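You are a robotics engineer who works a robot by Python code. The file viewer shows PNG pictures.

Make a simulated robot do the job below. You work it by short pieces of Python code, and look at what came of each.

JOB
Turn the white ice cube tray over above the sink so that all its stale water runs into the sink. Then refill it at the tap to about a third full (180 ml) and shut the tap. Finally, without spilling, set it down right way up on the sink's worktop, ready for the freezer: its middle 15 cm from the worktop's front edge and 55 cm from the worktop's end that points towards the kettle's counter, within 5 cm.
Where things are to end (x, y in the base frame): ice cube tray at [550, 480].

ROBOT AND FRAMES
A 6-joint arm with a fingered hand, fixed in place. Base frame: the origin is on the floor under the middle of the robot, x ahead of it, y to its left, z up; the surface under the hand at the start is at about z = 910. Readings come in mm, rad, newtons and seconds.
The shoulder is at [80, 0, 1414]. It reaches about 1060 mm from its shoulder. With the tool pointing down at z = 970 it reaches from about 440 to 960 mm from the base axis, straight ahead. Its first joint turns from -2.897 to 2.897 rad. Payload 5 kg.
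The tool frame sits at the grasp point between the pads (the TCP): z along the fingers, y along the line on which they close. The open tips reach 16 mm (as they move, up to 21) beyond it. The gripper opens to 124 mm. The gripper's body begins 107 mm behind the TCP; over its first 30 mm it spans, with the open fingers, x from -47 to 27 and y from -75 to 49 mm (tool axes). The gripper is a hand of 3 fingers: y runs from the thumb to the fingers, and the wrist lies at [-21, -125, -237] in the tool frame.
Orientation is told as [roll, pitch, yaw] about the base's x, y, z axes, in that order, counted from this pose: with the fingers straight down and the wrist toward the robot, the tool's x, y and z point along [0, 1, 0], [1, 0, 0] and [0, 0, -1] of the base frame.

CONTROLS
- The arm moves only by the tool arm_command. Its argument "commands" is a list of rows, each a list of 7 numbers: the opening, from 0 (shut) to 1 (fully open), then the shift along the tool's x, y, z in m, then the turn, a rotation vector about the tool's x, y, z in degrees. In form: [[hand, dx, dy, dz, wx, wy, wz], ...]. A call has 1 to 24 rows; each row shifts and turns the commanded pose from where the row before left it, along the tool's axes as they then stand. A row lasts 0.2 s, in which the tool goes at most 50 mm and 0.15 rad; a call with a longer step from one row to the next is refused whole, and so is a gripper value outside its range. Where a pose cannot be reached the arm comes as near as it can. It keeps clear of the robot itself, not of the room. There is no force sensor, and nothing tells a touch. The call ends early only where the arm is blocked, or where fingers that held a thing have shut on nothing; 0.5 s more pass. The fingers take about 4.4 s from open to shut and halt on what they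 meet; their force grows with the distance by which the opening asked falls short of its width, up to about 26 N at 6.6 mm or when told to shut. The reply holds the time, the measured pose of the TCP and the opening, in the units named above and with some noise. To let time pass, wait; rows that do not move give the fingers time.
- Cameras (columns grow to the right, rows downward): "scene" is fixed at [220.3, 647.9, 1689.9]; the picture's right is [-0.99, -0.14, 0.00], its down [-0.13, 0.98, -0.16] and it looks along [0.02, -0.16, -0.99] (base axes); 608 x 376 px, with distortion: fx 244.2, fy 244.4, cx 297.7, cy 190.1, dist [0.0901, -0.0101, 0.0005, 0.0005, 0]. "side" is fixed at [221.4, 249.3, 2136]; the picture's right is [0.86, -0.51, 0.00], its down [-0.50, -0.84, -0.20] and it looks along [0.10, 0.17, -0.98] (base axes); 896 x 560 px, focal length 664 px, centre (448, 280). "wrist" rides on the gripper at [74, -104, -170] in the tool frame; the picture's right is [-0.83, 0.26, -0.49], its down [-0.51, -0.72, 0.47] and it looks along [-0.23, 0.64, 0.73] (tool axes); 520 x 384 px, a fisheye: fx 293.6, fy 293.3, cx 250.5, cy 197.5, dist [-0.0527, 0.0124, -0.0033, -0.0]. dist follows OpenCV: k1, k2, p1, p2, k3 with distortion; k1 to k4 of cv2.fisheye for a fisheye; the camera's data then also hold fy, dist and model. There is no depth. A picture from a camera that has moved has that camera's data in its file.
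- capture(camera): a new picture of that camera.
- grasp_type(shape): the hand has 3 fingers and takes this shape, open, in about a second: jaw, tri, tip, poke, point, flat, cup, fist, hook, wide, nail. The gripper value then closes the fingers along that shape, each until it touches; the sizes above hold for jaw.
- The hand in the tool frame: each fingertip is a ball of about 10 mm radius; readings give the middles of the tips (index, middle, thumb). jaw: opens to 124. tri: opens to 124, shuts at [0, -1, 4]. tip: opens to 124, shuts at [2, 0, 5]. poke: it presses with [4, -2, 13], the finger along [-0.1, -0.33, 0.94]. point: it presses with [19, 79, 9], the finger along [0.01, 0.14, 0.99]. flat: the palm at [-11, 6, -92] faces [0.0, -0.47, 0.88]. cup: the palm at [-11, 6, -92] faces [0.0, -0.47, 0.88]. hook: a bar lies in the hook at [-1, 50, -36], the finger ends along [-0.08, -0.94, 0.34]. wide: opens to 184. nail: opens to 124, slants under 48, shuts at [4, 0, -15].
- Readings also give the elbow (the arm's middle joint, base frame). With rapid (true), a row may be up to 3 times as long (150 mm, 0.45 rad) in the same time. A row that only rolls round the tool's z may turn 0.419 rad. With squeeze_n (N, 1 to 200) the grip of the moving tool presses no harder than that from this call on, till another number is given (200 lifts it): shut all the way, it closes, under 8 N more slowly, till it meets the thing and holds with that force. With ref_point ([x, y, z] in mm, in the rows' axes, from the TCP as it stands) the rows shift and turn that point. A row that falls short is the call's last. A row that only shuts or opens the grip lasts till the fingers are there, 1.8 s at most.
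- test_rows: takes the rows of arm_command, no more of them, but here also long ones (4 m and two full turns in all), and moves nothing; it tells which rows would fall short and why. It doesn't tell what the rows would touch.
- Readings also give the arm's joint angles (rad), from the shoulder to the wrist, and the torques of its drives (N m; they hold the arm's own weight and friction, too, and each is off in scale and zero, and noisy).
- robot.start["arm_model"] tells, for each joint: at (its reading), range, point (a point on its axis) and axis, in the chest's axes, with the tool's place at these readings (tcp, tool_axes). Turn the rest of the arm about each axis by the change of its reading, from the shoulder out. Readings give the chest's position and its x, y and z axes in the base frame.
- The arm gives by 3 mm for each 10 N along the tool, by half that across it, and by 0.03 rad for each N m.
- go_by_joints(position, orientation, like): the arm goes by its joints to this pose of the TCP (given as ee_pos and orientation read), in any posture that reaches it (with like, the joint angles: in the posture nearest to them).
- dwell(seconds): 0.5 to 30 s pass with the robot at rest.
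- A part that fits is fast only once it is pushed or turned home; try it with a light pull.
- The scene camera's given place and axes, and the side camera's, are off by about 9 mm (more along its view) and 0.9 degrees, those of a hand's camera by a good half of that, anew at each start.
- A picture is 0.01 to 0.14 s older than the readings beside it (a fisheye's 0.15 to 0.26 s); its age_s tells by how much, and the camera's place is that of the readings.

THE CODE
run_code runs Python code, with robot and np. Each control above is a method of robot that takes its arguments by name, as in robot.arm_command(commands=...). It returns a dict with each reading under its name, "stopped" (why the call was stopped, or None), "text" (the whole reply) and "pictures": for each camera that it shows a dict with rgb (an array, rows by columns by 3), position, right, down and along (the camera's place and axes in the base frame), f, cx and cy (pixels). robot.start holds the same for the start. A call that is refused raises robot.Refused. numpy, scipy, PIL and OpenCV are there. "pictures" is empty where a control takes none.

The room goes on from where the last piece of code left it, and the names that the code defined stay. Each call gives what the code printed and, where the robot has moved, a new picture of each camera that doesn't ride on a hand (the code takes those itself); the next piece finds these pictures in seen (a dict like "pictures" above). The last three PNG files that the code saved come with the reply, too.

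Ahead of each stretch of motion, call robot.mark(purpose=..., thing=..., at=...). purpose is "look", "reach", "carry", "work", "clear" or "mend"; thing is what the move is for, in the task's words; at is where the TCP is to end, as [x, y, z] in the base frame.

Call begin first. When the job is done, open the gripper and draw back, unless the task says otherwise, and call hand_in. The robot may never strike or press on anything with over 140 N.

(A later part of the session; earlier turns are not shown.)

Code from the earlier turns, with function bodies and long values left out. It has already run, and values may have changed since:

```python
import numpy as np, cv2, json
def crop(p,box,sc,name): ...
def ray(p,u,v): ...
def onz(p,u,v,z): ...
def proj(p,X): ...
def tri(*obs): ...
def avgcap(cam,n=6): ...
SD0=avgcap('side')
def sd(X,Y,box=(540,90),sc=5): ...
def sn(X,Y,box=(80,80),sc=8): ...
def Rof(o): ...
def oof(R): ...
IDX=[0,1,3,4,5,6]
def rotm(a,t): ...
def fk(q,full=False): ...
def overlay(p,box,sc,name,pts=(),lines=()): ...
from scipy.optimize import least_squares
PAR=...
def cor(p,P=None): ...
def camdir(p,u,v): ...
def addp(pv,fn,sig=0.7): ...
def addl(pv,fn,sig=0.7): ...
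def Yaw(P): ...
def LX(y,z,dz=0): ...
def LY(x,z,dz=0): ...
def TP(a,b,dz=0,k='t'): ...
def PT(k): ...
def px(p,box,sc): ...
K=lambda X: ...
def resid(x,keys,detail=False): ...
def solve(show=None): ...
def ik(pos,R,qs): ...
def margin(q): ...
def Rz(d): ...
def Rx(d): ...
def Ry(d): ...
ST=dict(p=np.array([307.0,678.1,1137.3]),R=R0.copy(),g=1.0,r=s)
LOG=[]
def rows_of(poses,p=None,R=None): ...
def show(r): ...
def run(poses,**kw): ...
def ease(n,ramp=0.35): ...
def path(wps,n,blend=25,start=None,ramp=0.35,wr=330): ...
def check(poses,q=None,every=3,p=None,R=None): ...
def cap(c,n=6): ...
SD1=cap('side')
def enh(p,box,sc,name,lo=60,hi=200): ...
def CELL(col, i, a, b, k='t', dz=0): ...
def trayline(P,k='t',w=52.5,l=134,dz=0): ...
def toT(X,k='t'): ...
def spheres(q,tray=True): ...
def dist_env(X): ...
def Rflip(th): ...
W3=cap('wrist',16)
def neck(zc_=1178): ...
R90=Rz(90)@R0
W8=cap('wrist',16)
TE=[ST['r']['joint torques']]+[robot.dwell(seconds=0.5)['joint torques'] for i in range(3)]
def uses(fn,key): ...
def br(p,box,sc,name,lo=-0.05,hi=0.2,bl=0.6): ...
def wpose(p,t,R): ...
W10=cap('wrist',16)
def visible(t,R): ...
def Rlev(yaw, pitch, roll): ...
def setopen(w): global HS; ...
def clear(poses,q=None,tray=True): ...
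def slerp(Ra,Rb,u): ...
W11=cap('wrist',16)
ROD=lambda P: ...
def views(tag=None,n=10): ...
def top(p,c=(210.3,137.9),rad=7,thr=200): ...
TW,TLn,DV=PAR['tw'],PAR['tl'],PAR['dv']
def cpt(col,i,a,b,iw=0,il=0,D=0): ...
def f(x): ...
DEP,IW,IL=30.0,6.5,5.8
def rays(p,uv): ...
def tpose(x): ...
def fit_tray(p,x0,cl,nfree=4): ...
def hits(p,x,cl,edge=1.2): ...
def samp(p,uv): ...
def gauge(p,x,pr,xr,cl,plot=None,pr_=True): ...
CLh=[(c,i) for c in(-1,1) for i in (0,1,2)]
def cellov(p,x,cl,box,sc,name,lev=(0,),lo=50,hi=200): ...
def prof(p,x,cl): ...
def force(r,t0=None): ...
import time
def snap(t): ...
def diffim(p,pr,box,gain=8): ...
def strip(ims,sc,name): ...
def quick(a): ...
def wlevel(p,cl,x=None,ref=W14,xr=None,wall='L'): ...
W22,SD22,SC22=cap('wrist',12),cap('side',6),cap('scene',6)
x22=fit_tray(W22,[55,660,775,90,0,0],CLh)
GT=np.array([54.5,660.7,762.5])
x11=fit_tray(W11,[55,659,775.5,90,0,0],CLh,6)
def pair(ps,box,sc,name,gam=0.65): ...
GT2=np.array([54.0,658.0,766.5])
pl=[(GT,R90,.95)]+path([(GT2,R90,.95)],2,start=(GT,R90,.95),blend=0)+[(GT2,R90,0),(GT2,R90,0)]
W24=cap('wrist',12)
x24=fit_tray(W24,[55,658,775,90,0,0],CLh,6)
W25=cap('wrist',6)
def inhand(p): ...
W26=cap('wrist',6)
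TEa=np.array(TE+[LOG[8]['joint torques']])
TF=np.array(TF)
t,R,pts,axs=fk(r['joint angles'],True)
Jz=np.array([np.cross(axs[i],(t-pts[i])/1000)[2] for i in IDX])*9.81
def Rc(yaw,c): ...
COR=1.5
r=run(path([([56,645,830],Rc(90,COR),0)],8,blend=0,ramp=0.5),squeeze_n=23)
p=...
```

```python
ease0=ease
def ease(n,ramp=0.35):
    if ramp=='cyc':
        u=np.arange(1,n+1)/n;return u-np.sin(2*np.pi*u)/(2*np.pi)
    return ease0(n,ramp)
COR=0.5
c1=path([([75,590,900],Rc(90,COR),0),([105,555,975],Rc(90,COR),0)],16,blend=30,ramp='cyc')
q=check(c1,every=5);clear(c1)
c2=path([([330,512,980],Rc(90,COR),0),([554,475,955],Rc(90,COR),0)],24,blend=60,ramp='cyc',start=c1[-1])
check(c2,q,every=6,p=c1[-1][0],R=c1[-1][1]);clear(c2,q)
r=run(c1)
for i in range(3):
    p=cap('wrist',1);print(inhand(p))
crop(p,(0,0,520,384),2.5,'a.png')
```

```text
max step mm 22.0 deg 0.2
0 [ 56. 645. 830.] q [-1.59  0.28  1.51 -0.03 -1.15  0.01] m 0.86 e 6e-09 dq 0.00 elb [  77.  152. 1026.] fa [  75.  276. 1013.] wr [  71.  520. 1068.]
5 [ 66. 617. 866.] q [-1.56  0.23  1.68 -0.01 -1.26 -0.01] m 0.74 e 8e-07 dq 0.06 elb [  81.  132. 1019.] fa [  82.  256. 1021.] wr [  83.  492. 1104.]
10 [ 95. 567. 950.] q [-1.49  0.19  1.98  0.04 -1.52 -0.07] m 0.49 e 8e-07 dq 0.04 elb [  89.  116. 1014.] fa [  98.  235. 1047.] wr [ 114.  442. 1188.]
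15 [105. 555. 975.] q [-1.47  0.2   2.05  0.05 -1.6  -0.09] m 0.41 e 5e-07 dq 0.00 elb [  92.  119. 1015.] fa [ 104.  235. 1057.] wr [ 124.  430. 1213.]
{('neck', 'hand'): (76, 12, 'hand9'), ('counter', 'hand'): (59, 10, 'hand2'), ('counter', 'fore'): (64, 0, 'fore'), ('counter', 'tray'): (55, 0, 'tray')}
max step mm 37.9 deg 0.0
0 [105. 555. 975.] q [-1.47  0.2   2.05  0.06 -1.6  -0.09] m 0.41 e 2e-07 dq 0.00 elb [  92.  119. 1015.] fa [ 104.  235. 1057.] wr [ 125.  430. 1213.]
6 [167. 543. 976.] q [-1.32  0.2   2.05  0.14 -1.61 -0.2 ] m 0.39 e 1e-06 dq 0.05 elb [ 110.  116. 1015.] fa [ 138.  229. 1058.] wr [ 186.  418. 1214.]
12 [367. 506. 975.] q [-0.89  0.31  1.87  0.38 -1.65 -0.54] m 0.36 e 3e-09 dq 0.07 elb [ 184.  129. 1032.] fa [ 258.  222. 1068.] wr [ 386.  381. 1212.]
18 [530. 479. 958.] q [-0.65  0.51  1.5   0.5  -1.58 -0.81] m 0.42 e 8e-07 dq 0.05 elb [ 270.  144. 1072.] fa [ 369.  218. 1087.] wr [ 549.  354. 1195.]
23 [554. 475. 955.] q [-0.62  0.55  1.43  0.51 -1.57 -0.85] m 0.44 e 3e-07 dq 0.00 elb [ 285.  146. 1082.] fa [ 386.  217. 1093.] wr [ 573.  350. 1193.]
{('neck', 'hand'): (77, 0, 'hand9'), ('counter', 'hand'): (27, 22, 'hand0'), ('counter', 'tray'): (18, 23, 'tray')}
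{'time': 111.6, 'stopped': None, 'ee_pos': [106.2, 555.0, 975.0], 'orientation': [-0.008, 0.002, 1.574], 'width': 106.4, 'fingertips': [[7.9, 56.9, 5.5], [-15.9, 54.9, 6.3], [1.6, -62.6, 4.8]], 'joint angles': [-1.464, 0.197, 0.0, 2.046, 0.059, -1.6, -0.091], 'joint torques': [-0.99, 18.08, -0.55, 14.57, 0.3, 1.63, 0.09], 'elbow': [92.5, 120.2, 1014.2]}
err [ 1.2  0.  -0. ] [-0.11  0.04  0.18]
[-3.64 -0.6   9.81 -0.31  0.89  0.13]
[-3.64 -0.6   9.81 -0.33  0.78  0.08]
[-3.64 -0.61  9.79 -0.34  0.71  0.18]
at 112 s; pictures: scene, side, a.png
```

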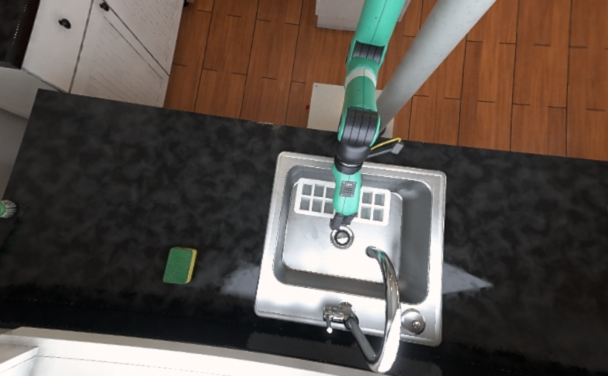

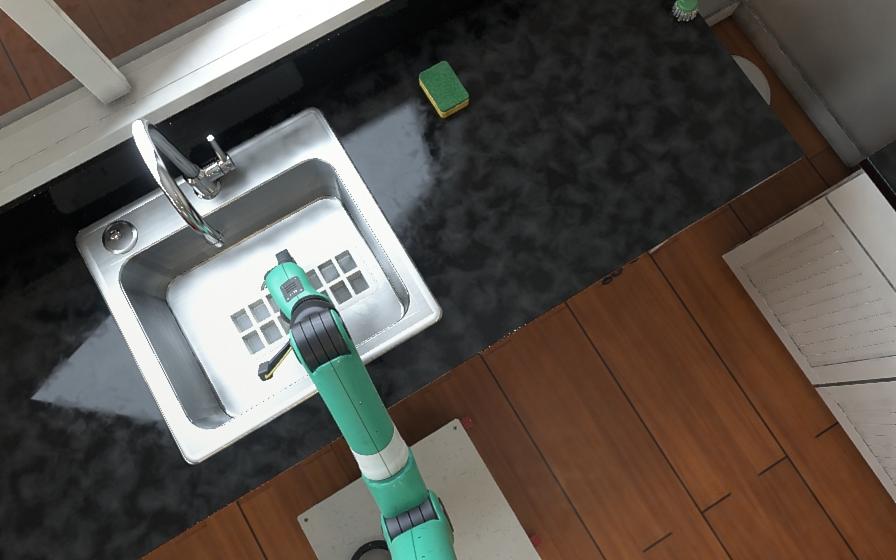

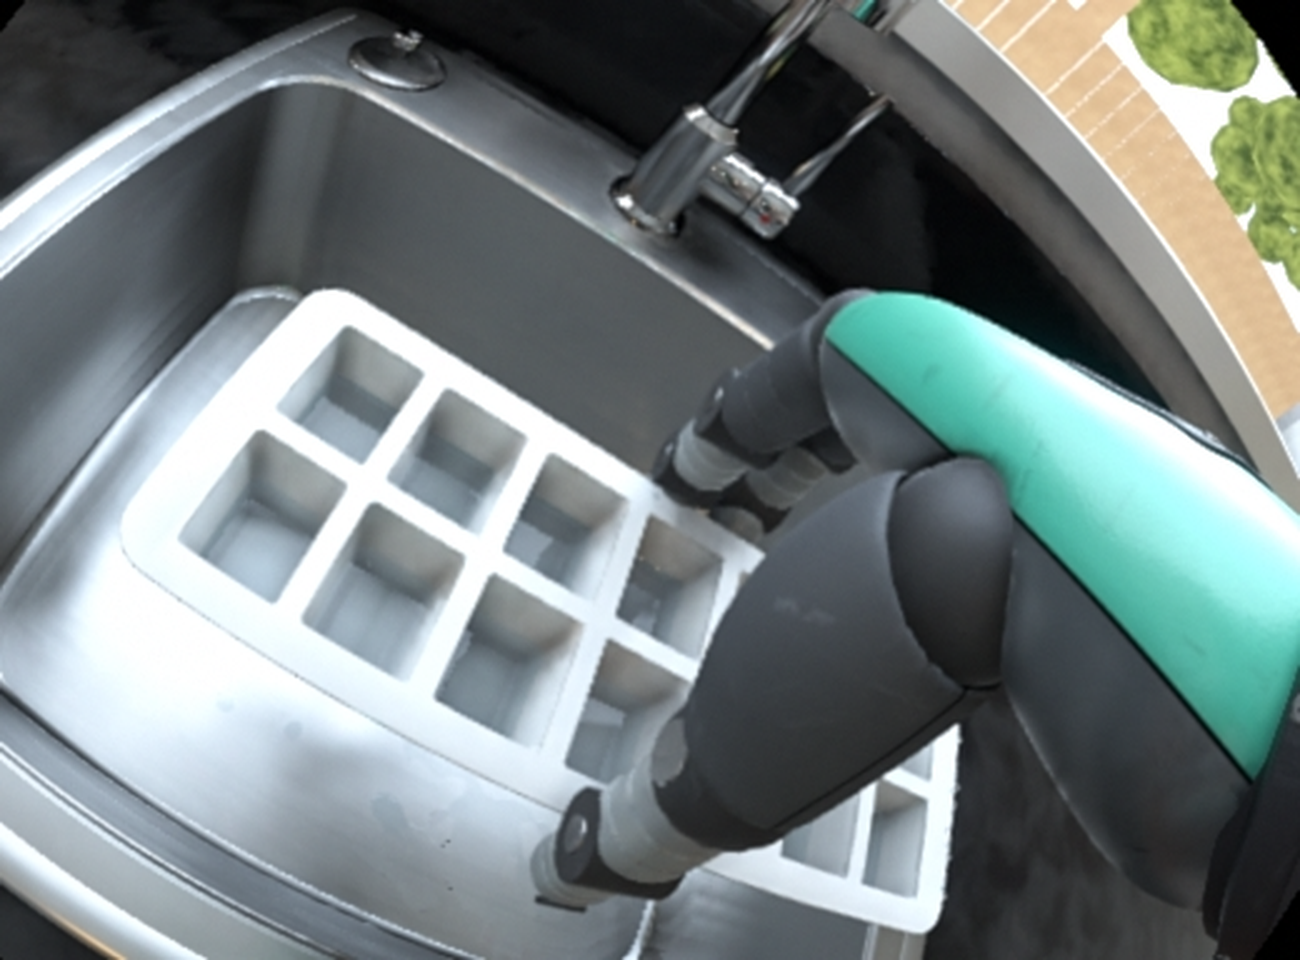

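```python
c2=path([([330,512,978],Rc(90,COR),0),([554,475,950],Rc(90,COR),0)],24,blend=60,ramp='cyc')
r=run(c2)
for i in range(2):
    p=cap('wrist',1);print(inhand(p))
crop(p,(0,0,520,384),2.5,'a.png')
```

```text
{'time': 117.2, 'stopped': None, 'ee_pos': [555.2, 475.2, 949.1], 'orientation': [-0.012, -0.001, 1.567], 'width': 107.7, 'fingertips': [[7.9, 56.9, 5.5], [-15.9, 54.9, 6.3], [-0.4, -63.9, 4.4]], 'joint angles': [-0.618, 0.55, 0.0, 1.421, 0.506, -1.552, -0.853], 'joint torques': [-1.19, 25.45, -0.12, 15.37, 1.25, 1.03, 0.16], 'elbow': [282.5, 144.5, 1081.6]}
err [ 1.2  0.2 -0.9] [ 0.06 -0.19 -0.22]
[-3.07 -0.66  9.57  0.26  0.62 -0.17]
[-3.21 -0.59  9.66  0.14  0.64 -0.1 ]
at 118 s; pictures: scene, side, a.png
```

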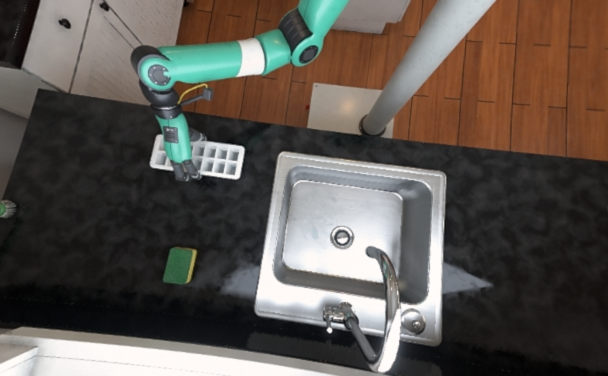

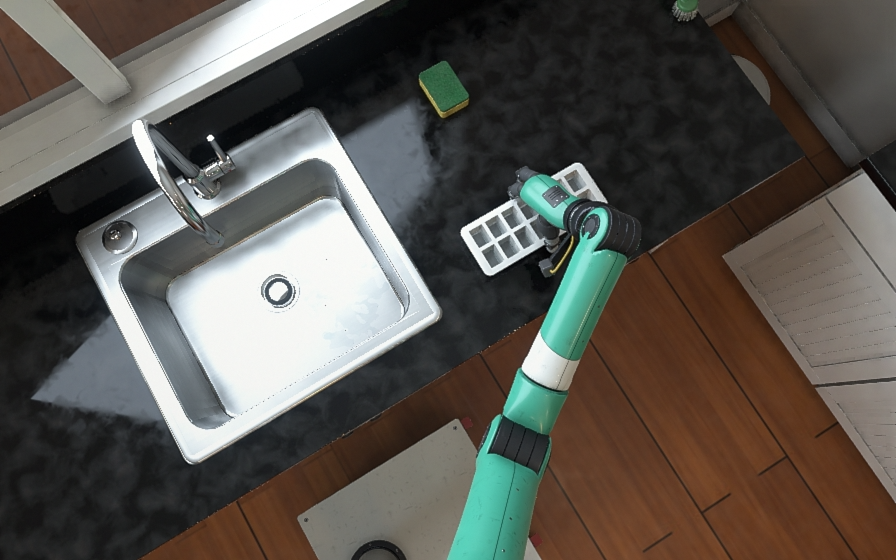

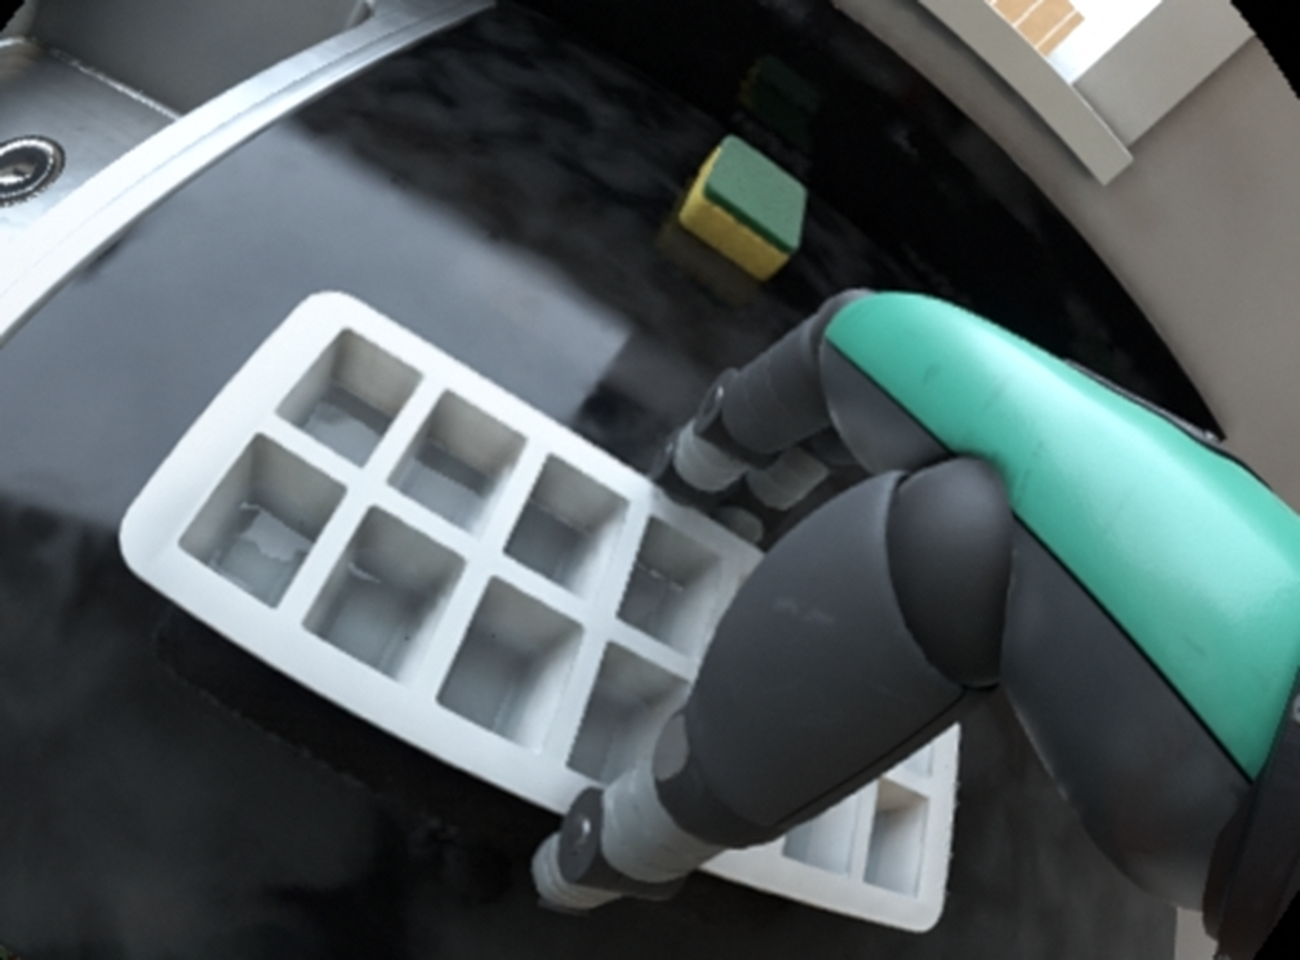

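```python
r=run(path([([554,475,934],Rc(90,COR),0)],7,blend=0,ramp='cyc'))
p=cap('wrist',2);print(inhand(p),fit_tray(p,[551,475,945,90,0,0],CLh,6))
```

```text
{'time': 119.7, 'stopped': None, 'ee_pos': [555.4, 476.3, 936.7], 'orientation': [-0.012, -0.003, 1.567], 'width': 107.4, 'fingertips': [[7.9, 56.9, 5.5], [-15.9, 54.9, 6.3], [-0.4, -63.0, 5.3]], 'joint angles': [-0.616, 0.539, 0.0, 1.398, 0.508, -1.522, -0.869], 'joint torques': [-1.01, 24.41, 0.15, 15.22, 1.2, 0.83, 0.07], 'elbow': [281.2, 142.8, 1075.4]}
err [1.4 1.3 2.7] [ 0.17 -0.19 -0.22]
[-3.23 -0.61  9.73  0.13  0.73 -0.01] [552.38219492 476.08129946 945.52734418  90.10225938   0.00697592  -0.19243268]
at 120 s; pictures: scene, side
```

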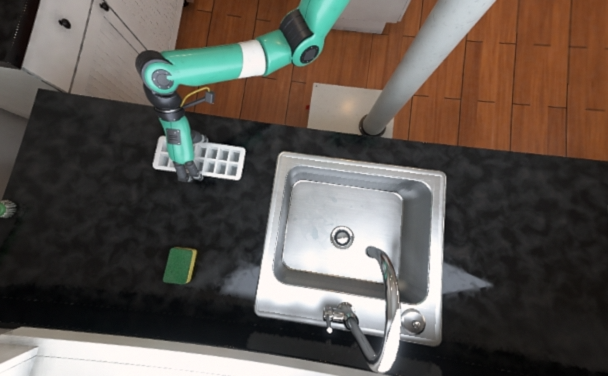

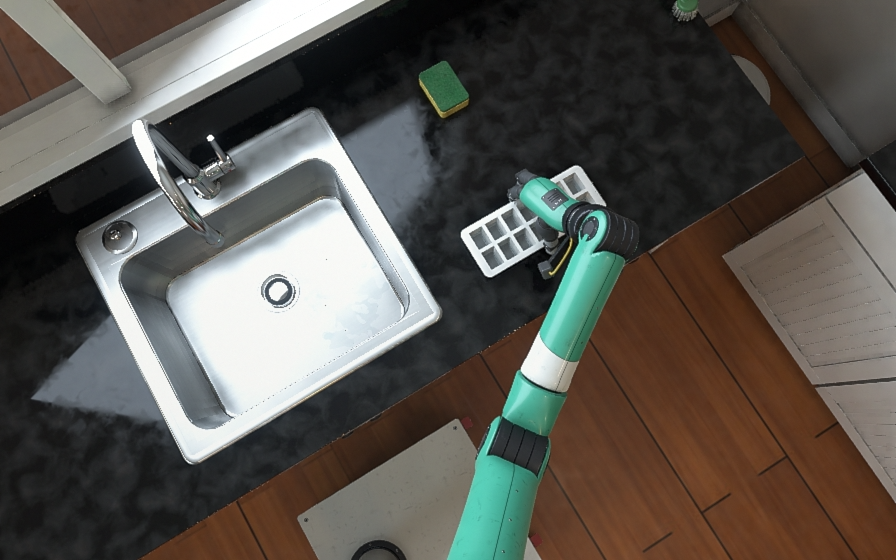

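```python
robot.mark(purpose='clear',thing='white ice cube tray',at=[540,470,1080])
r=run([(ST['p'],ST['R'],1.0)],squeeze_n=200)
W30=cap('wrist',10)
assert r['width']>118
r=run(path([([554,475,1000],Rc(90,COR),1),([540,470,1080],R90,1)],10,blend=15,ramp=0.45))
W31,SD31,SC31=cap('wrist',10),cap('side',10),cap('scene',10)
x30=fit_tray(W30,[552,476,945,90,0,0],CLh,6);x31=fit_tray(W31,[552,476,945,90,0,0],CLh);print(x30,x31)
_=gauge(W30,x30,W11,x11,[(-1,0),(-1,1),(1,0),(1,1)])
print('lever',top(SD31),'from front',x31[1]-PAR['yf'],'from end',PAR['xe']-x31[0])
cellov(W30,x30,[(-1,1),(1,0)],(60,115,260,305),5,'a.png',lev=(15.3,),lo=60,hi=200)
crop(W31,(0,0,520,384),2.3,'b.png')
d_=np.clip(128+5*(np.asarray(SD31['rgb'],float)-SD0['rgb']),0,255).astype(np.uint8);crop({'rgb':d_},(0,0,896,560),1.4,'c.png')
```

```text
{'time': 121.5, 'stopped': None, 'ee_pos': [556.1, 475.3, 933.4], 'orientation': [-0.012, -0.001, 1.567], 'width': 116.4, 'fingertips': [[9.5, 70.5, 3.9], [-15.8, 72.2, 4.6], [-0.2, -72.3, 2.0]], 'joint angles': [-0.618, 0.539, 0.0, 1.395, 0.506, -1.52, -0.871], 'joint torques': [-0.84, 24.51, -0.34, 15.02, 1.05, 0.72, 0.09], 'elbow': [281.2, 144.4, 1078.1]}
err [ 2.1  0.3 -0.6] [ 0.06 -0.19 -0.22]
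Traceback (most recent call last):
  File "code64", line 5, in <module>
    assert r['width']>118
           ^^^^^^^^^^^^^^
AssertionError
at 123 s; pictures: scene, side
```

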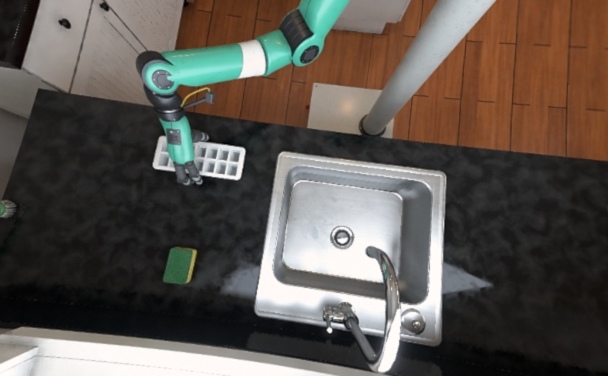

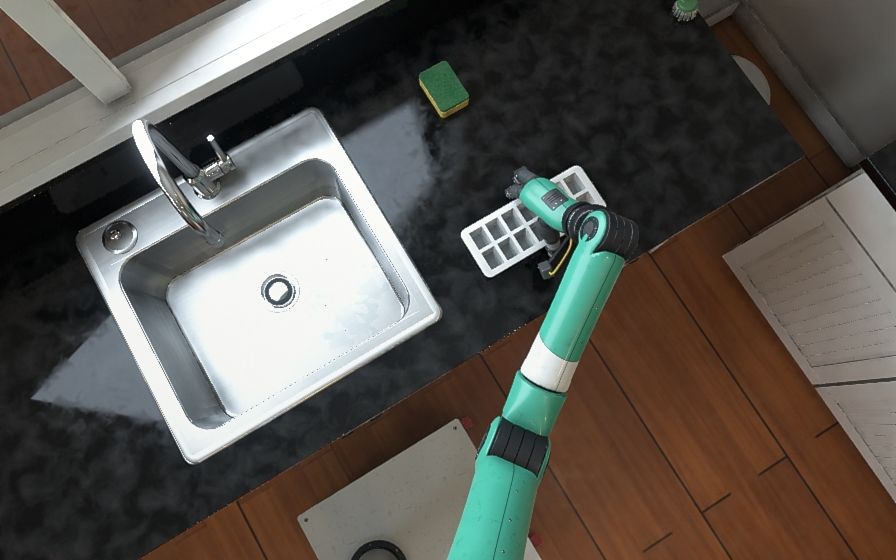

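```python
r=run(path([([554,475,1000],Rc(90,COR),1),([540,470,1080],R90,1)],10,blend=15,ramp=0.45))
W31,SD31,SC31=cap('wrist',10),cap('side',10),cap('scene',10)
x30=fit_tray(W30,[552,476,945,90,0,0],CLh,6);x31=fit_tray(W31,[552,476,945,90,0,0],CLh);print(x30,x31)
_=gauge(W30,x30,W11,x11,[(-1,0),(-1,1),(1,0),(1,1)])
print('lever',top(SD31),'from front',x31[1]-PAR['yf'],'from end',PAR['xe']-x31[0])
cellov(W30,x30,[(-1,1),(1,0)],(60,115,260,305),5,'a.png',lev=(15.3,),lo=60,hi=200)
crop(W31,(0,0,520,384),2.3,'b.png')
d_=np.clip(128+5*(np.asarray(SD31['rgb'],float)-SD0['rgb']),0,255).astype(np.uint8);crop({'rgb':d_},(0,0,896,560),1.4,'c.png')
```

```text
{'time': 127.6, 'stopped': None, 'ee_pos': [541.4, 470.4, 1079.3], 'orientation': [-0.004, -0.002, 1.574], 'width': 116.2, 'fingertips': [[9.5, 70.5, 3.9], [-15.8, 72.2, 4.6], [-0.2, -72.3, 2.0]], 'joint angles': [-0.623, 0.658, 0.0, 1.616, 0.529, -1.82, -0.702], 'joint torques': [-0.06, 25.14, -0.31, 11.98, 0.99, 0.8, 0.09], 'elbow': [311.0, 166.5, 1109.4]}
err [ 1.4  0.4 -0.7] [ 0.11 -0.23  0.18]
[555.32188195 474.220449   944.57988165  89.89466045  -0.05960359  -0.02028087] [553.44730242 475.36539003 945.25184     89.76551972   0.           0.        ]
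wrist level 14.4 step 0.064 rms 0.025 n 7255
  tint [32, 31, 31, 29, 33, 36, 40, 42, 44, 44, 47, 37, 11, -10, -19, -23, -27, -27]
  lum  [-153, -138, -98, -24, 24, 12, -15, -33, -48, -54, -55, -58, -14, 17, 29, 42, 52, 68]
lever [ 116.7  867.9 1068. ] from front 157.93058574157118 from end 549.910315431461
at 132 s; pictures: scene, side, a.png, b.png, c.png
```

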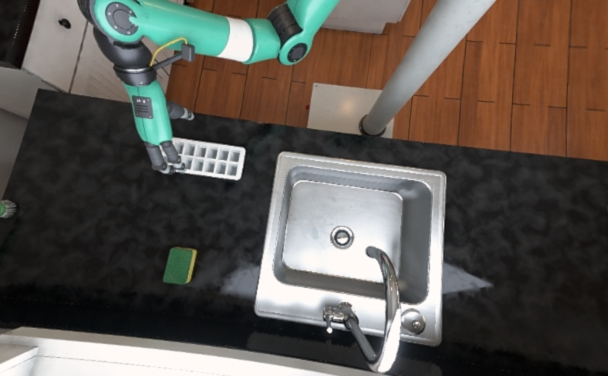

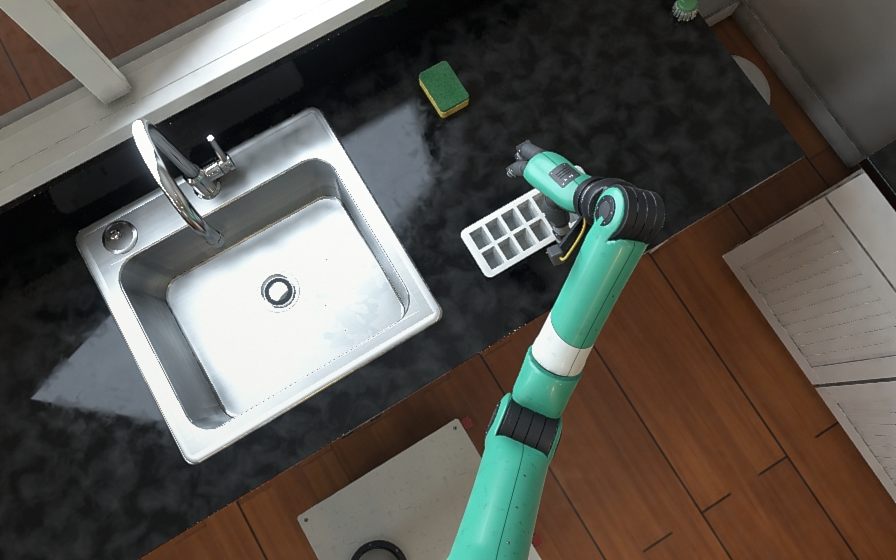

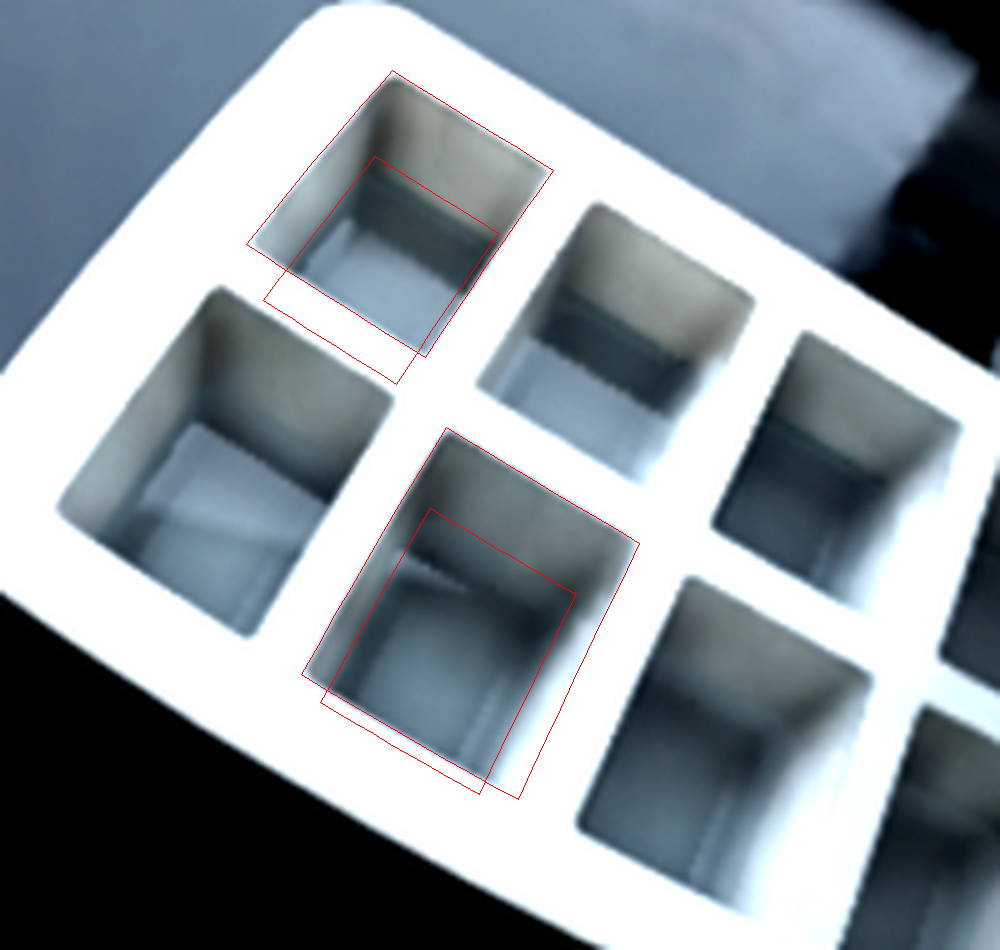

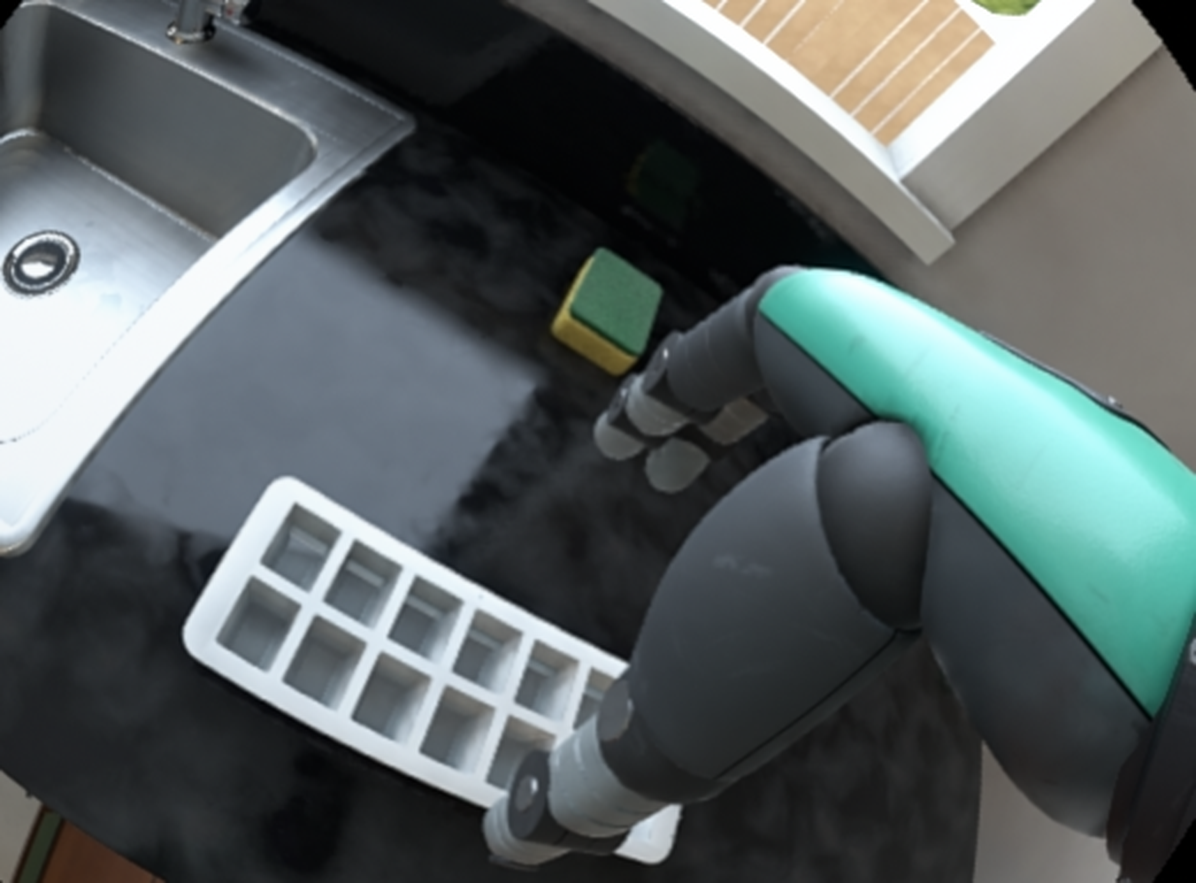

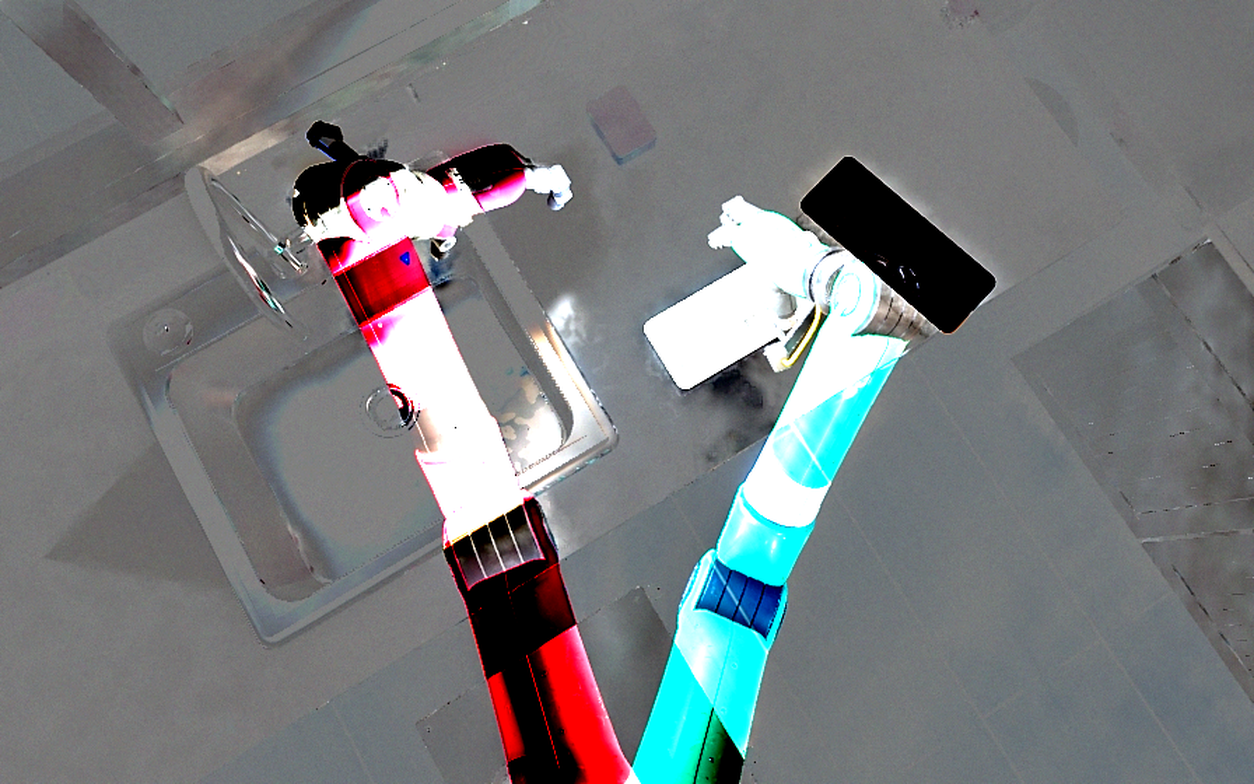

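```python
W32,SD32=cap('wrist',10),cap('side',6)
x32=fit_tray(W32,x31,CLh)
for p,x in ((W22,x22),(W32,x32)):
    out=[]
    for i in range(4):
        U,h,X,ci=hits(p,x,[(1,i),(-1,i)]);I=np.log(samp(p,U)+1);v=I[:,2]-I[:,0]
        ww=np.abs(np.abs(np.abs(X[:,0])-(TW+DV)/2)-((TW-DV)/2+X[:,2]*IW/DEP))<.01;m=ww&(h>8)&(h<23)
        so=least_squares(lambda k:k[0]/(1+np.exp((h[m]-k[1])/.9))+k[2]-v[m],[.05,14,.05]);out.append(round(so.x[1],1))
    print(out)
pair([SD1,SD32],(180,120,300,310),5,'a.png',1)
```

```text
[np.float64(16.4), np.float64(16.1), np.float64(16.1), np.float64(14.5)]
[np.float64(15.5), np.float64(16.0), np.float64(15.9), np.float64(15.1)]
at 137 s; pictures: a.png
```

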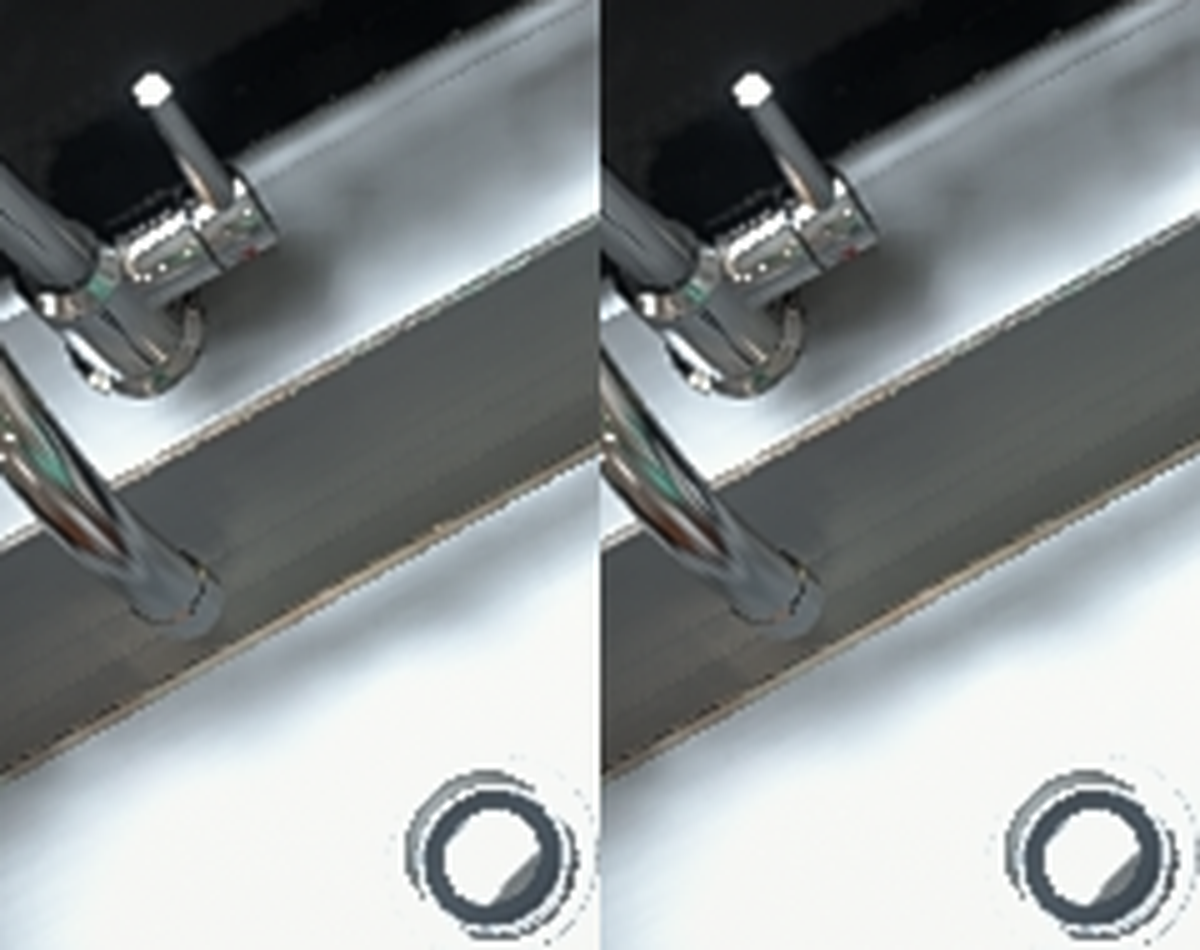

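Request:
hand_in()

```text
Handed in.
```

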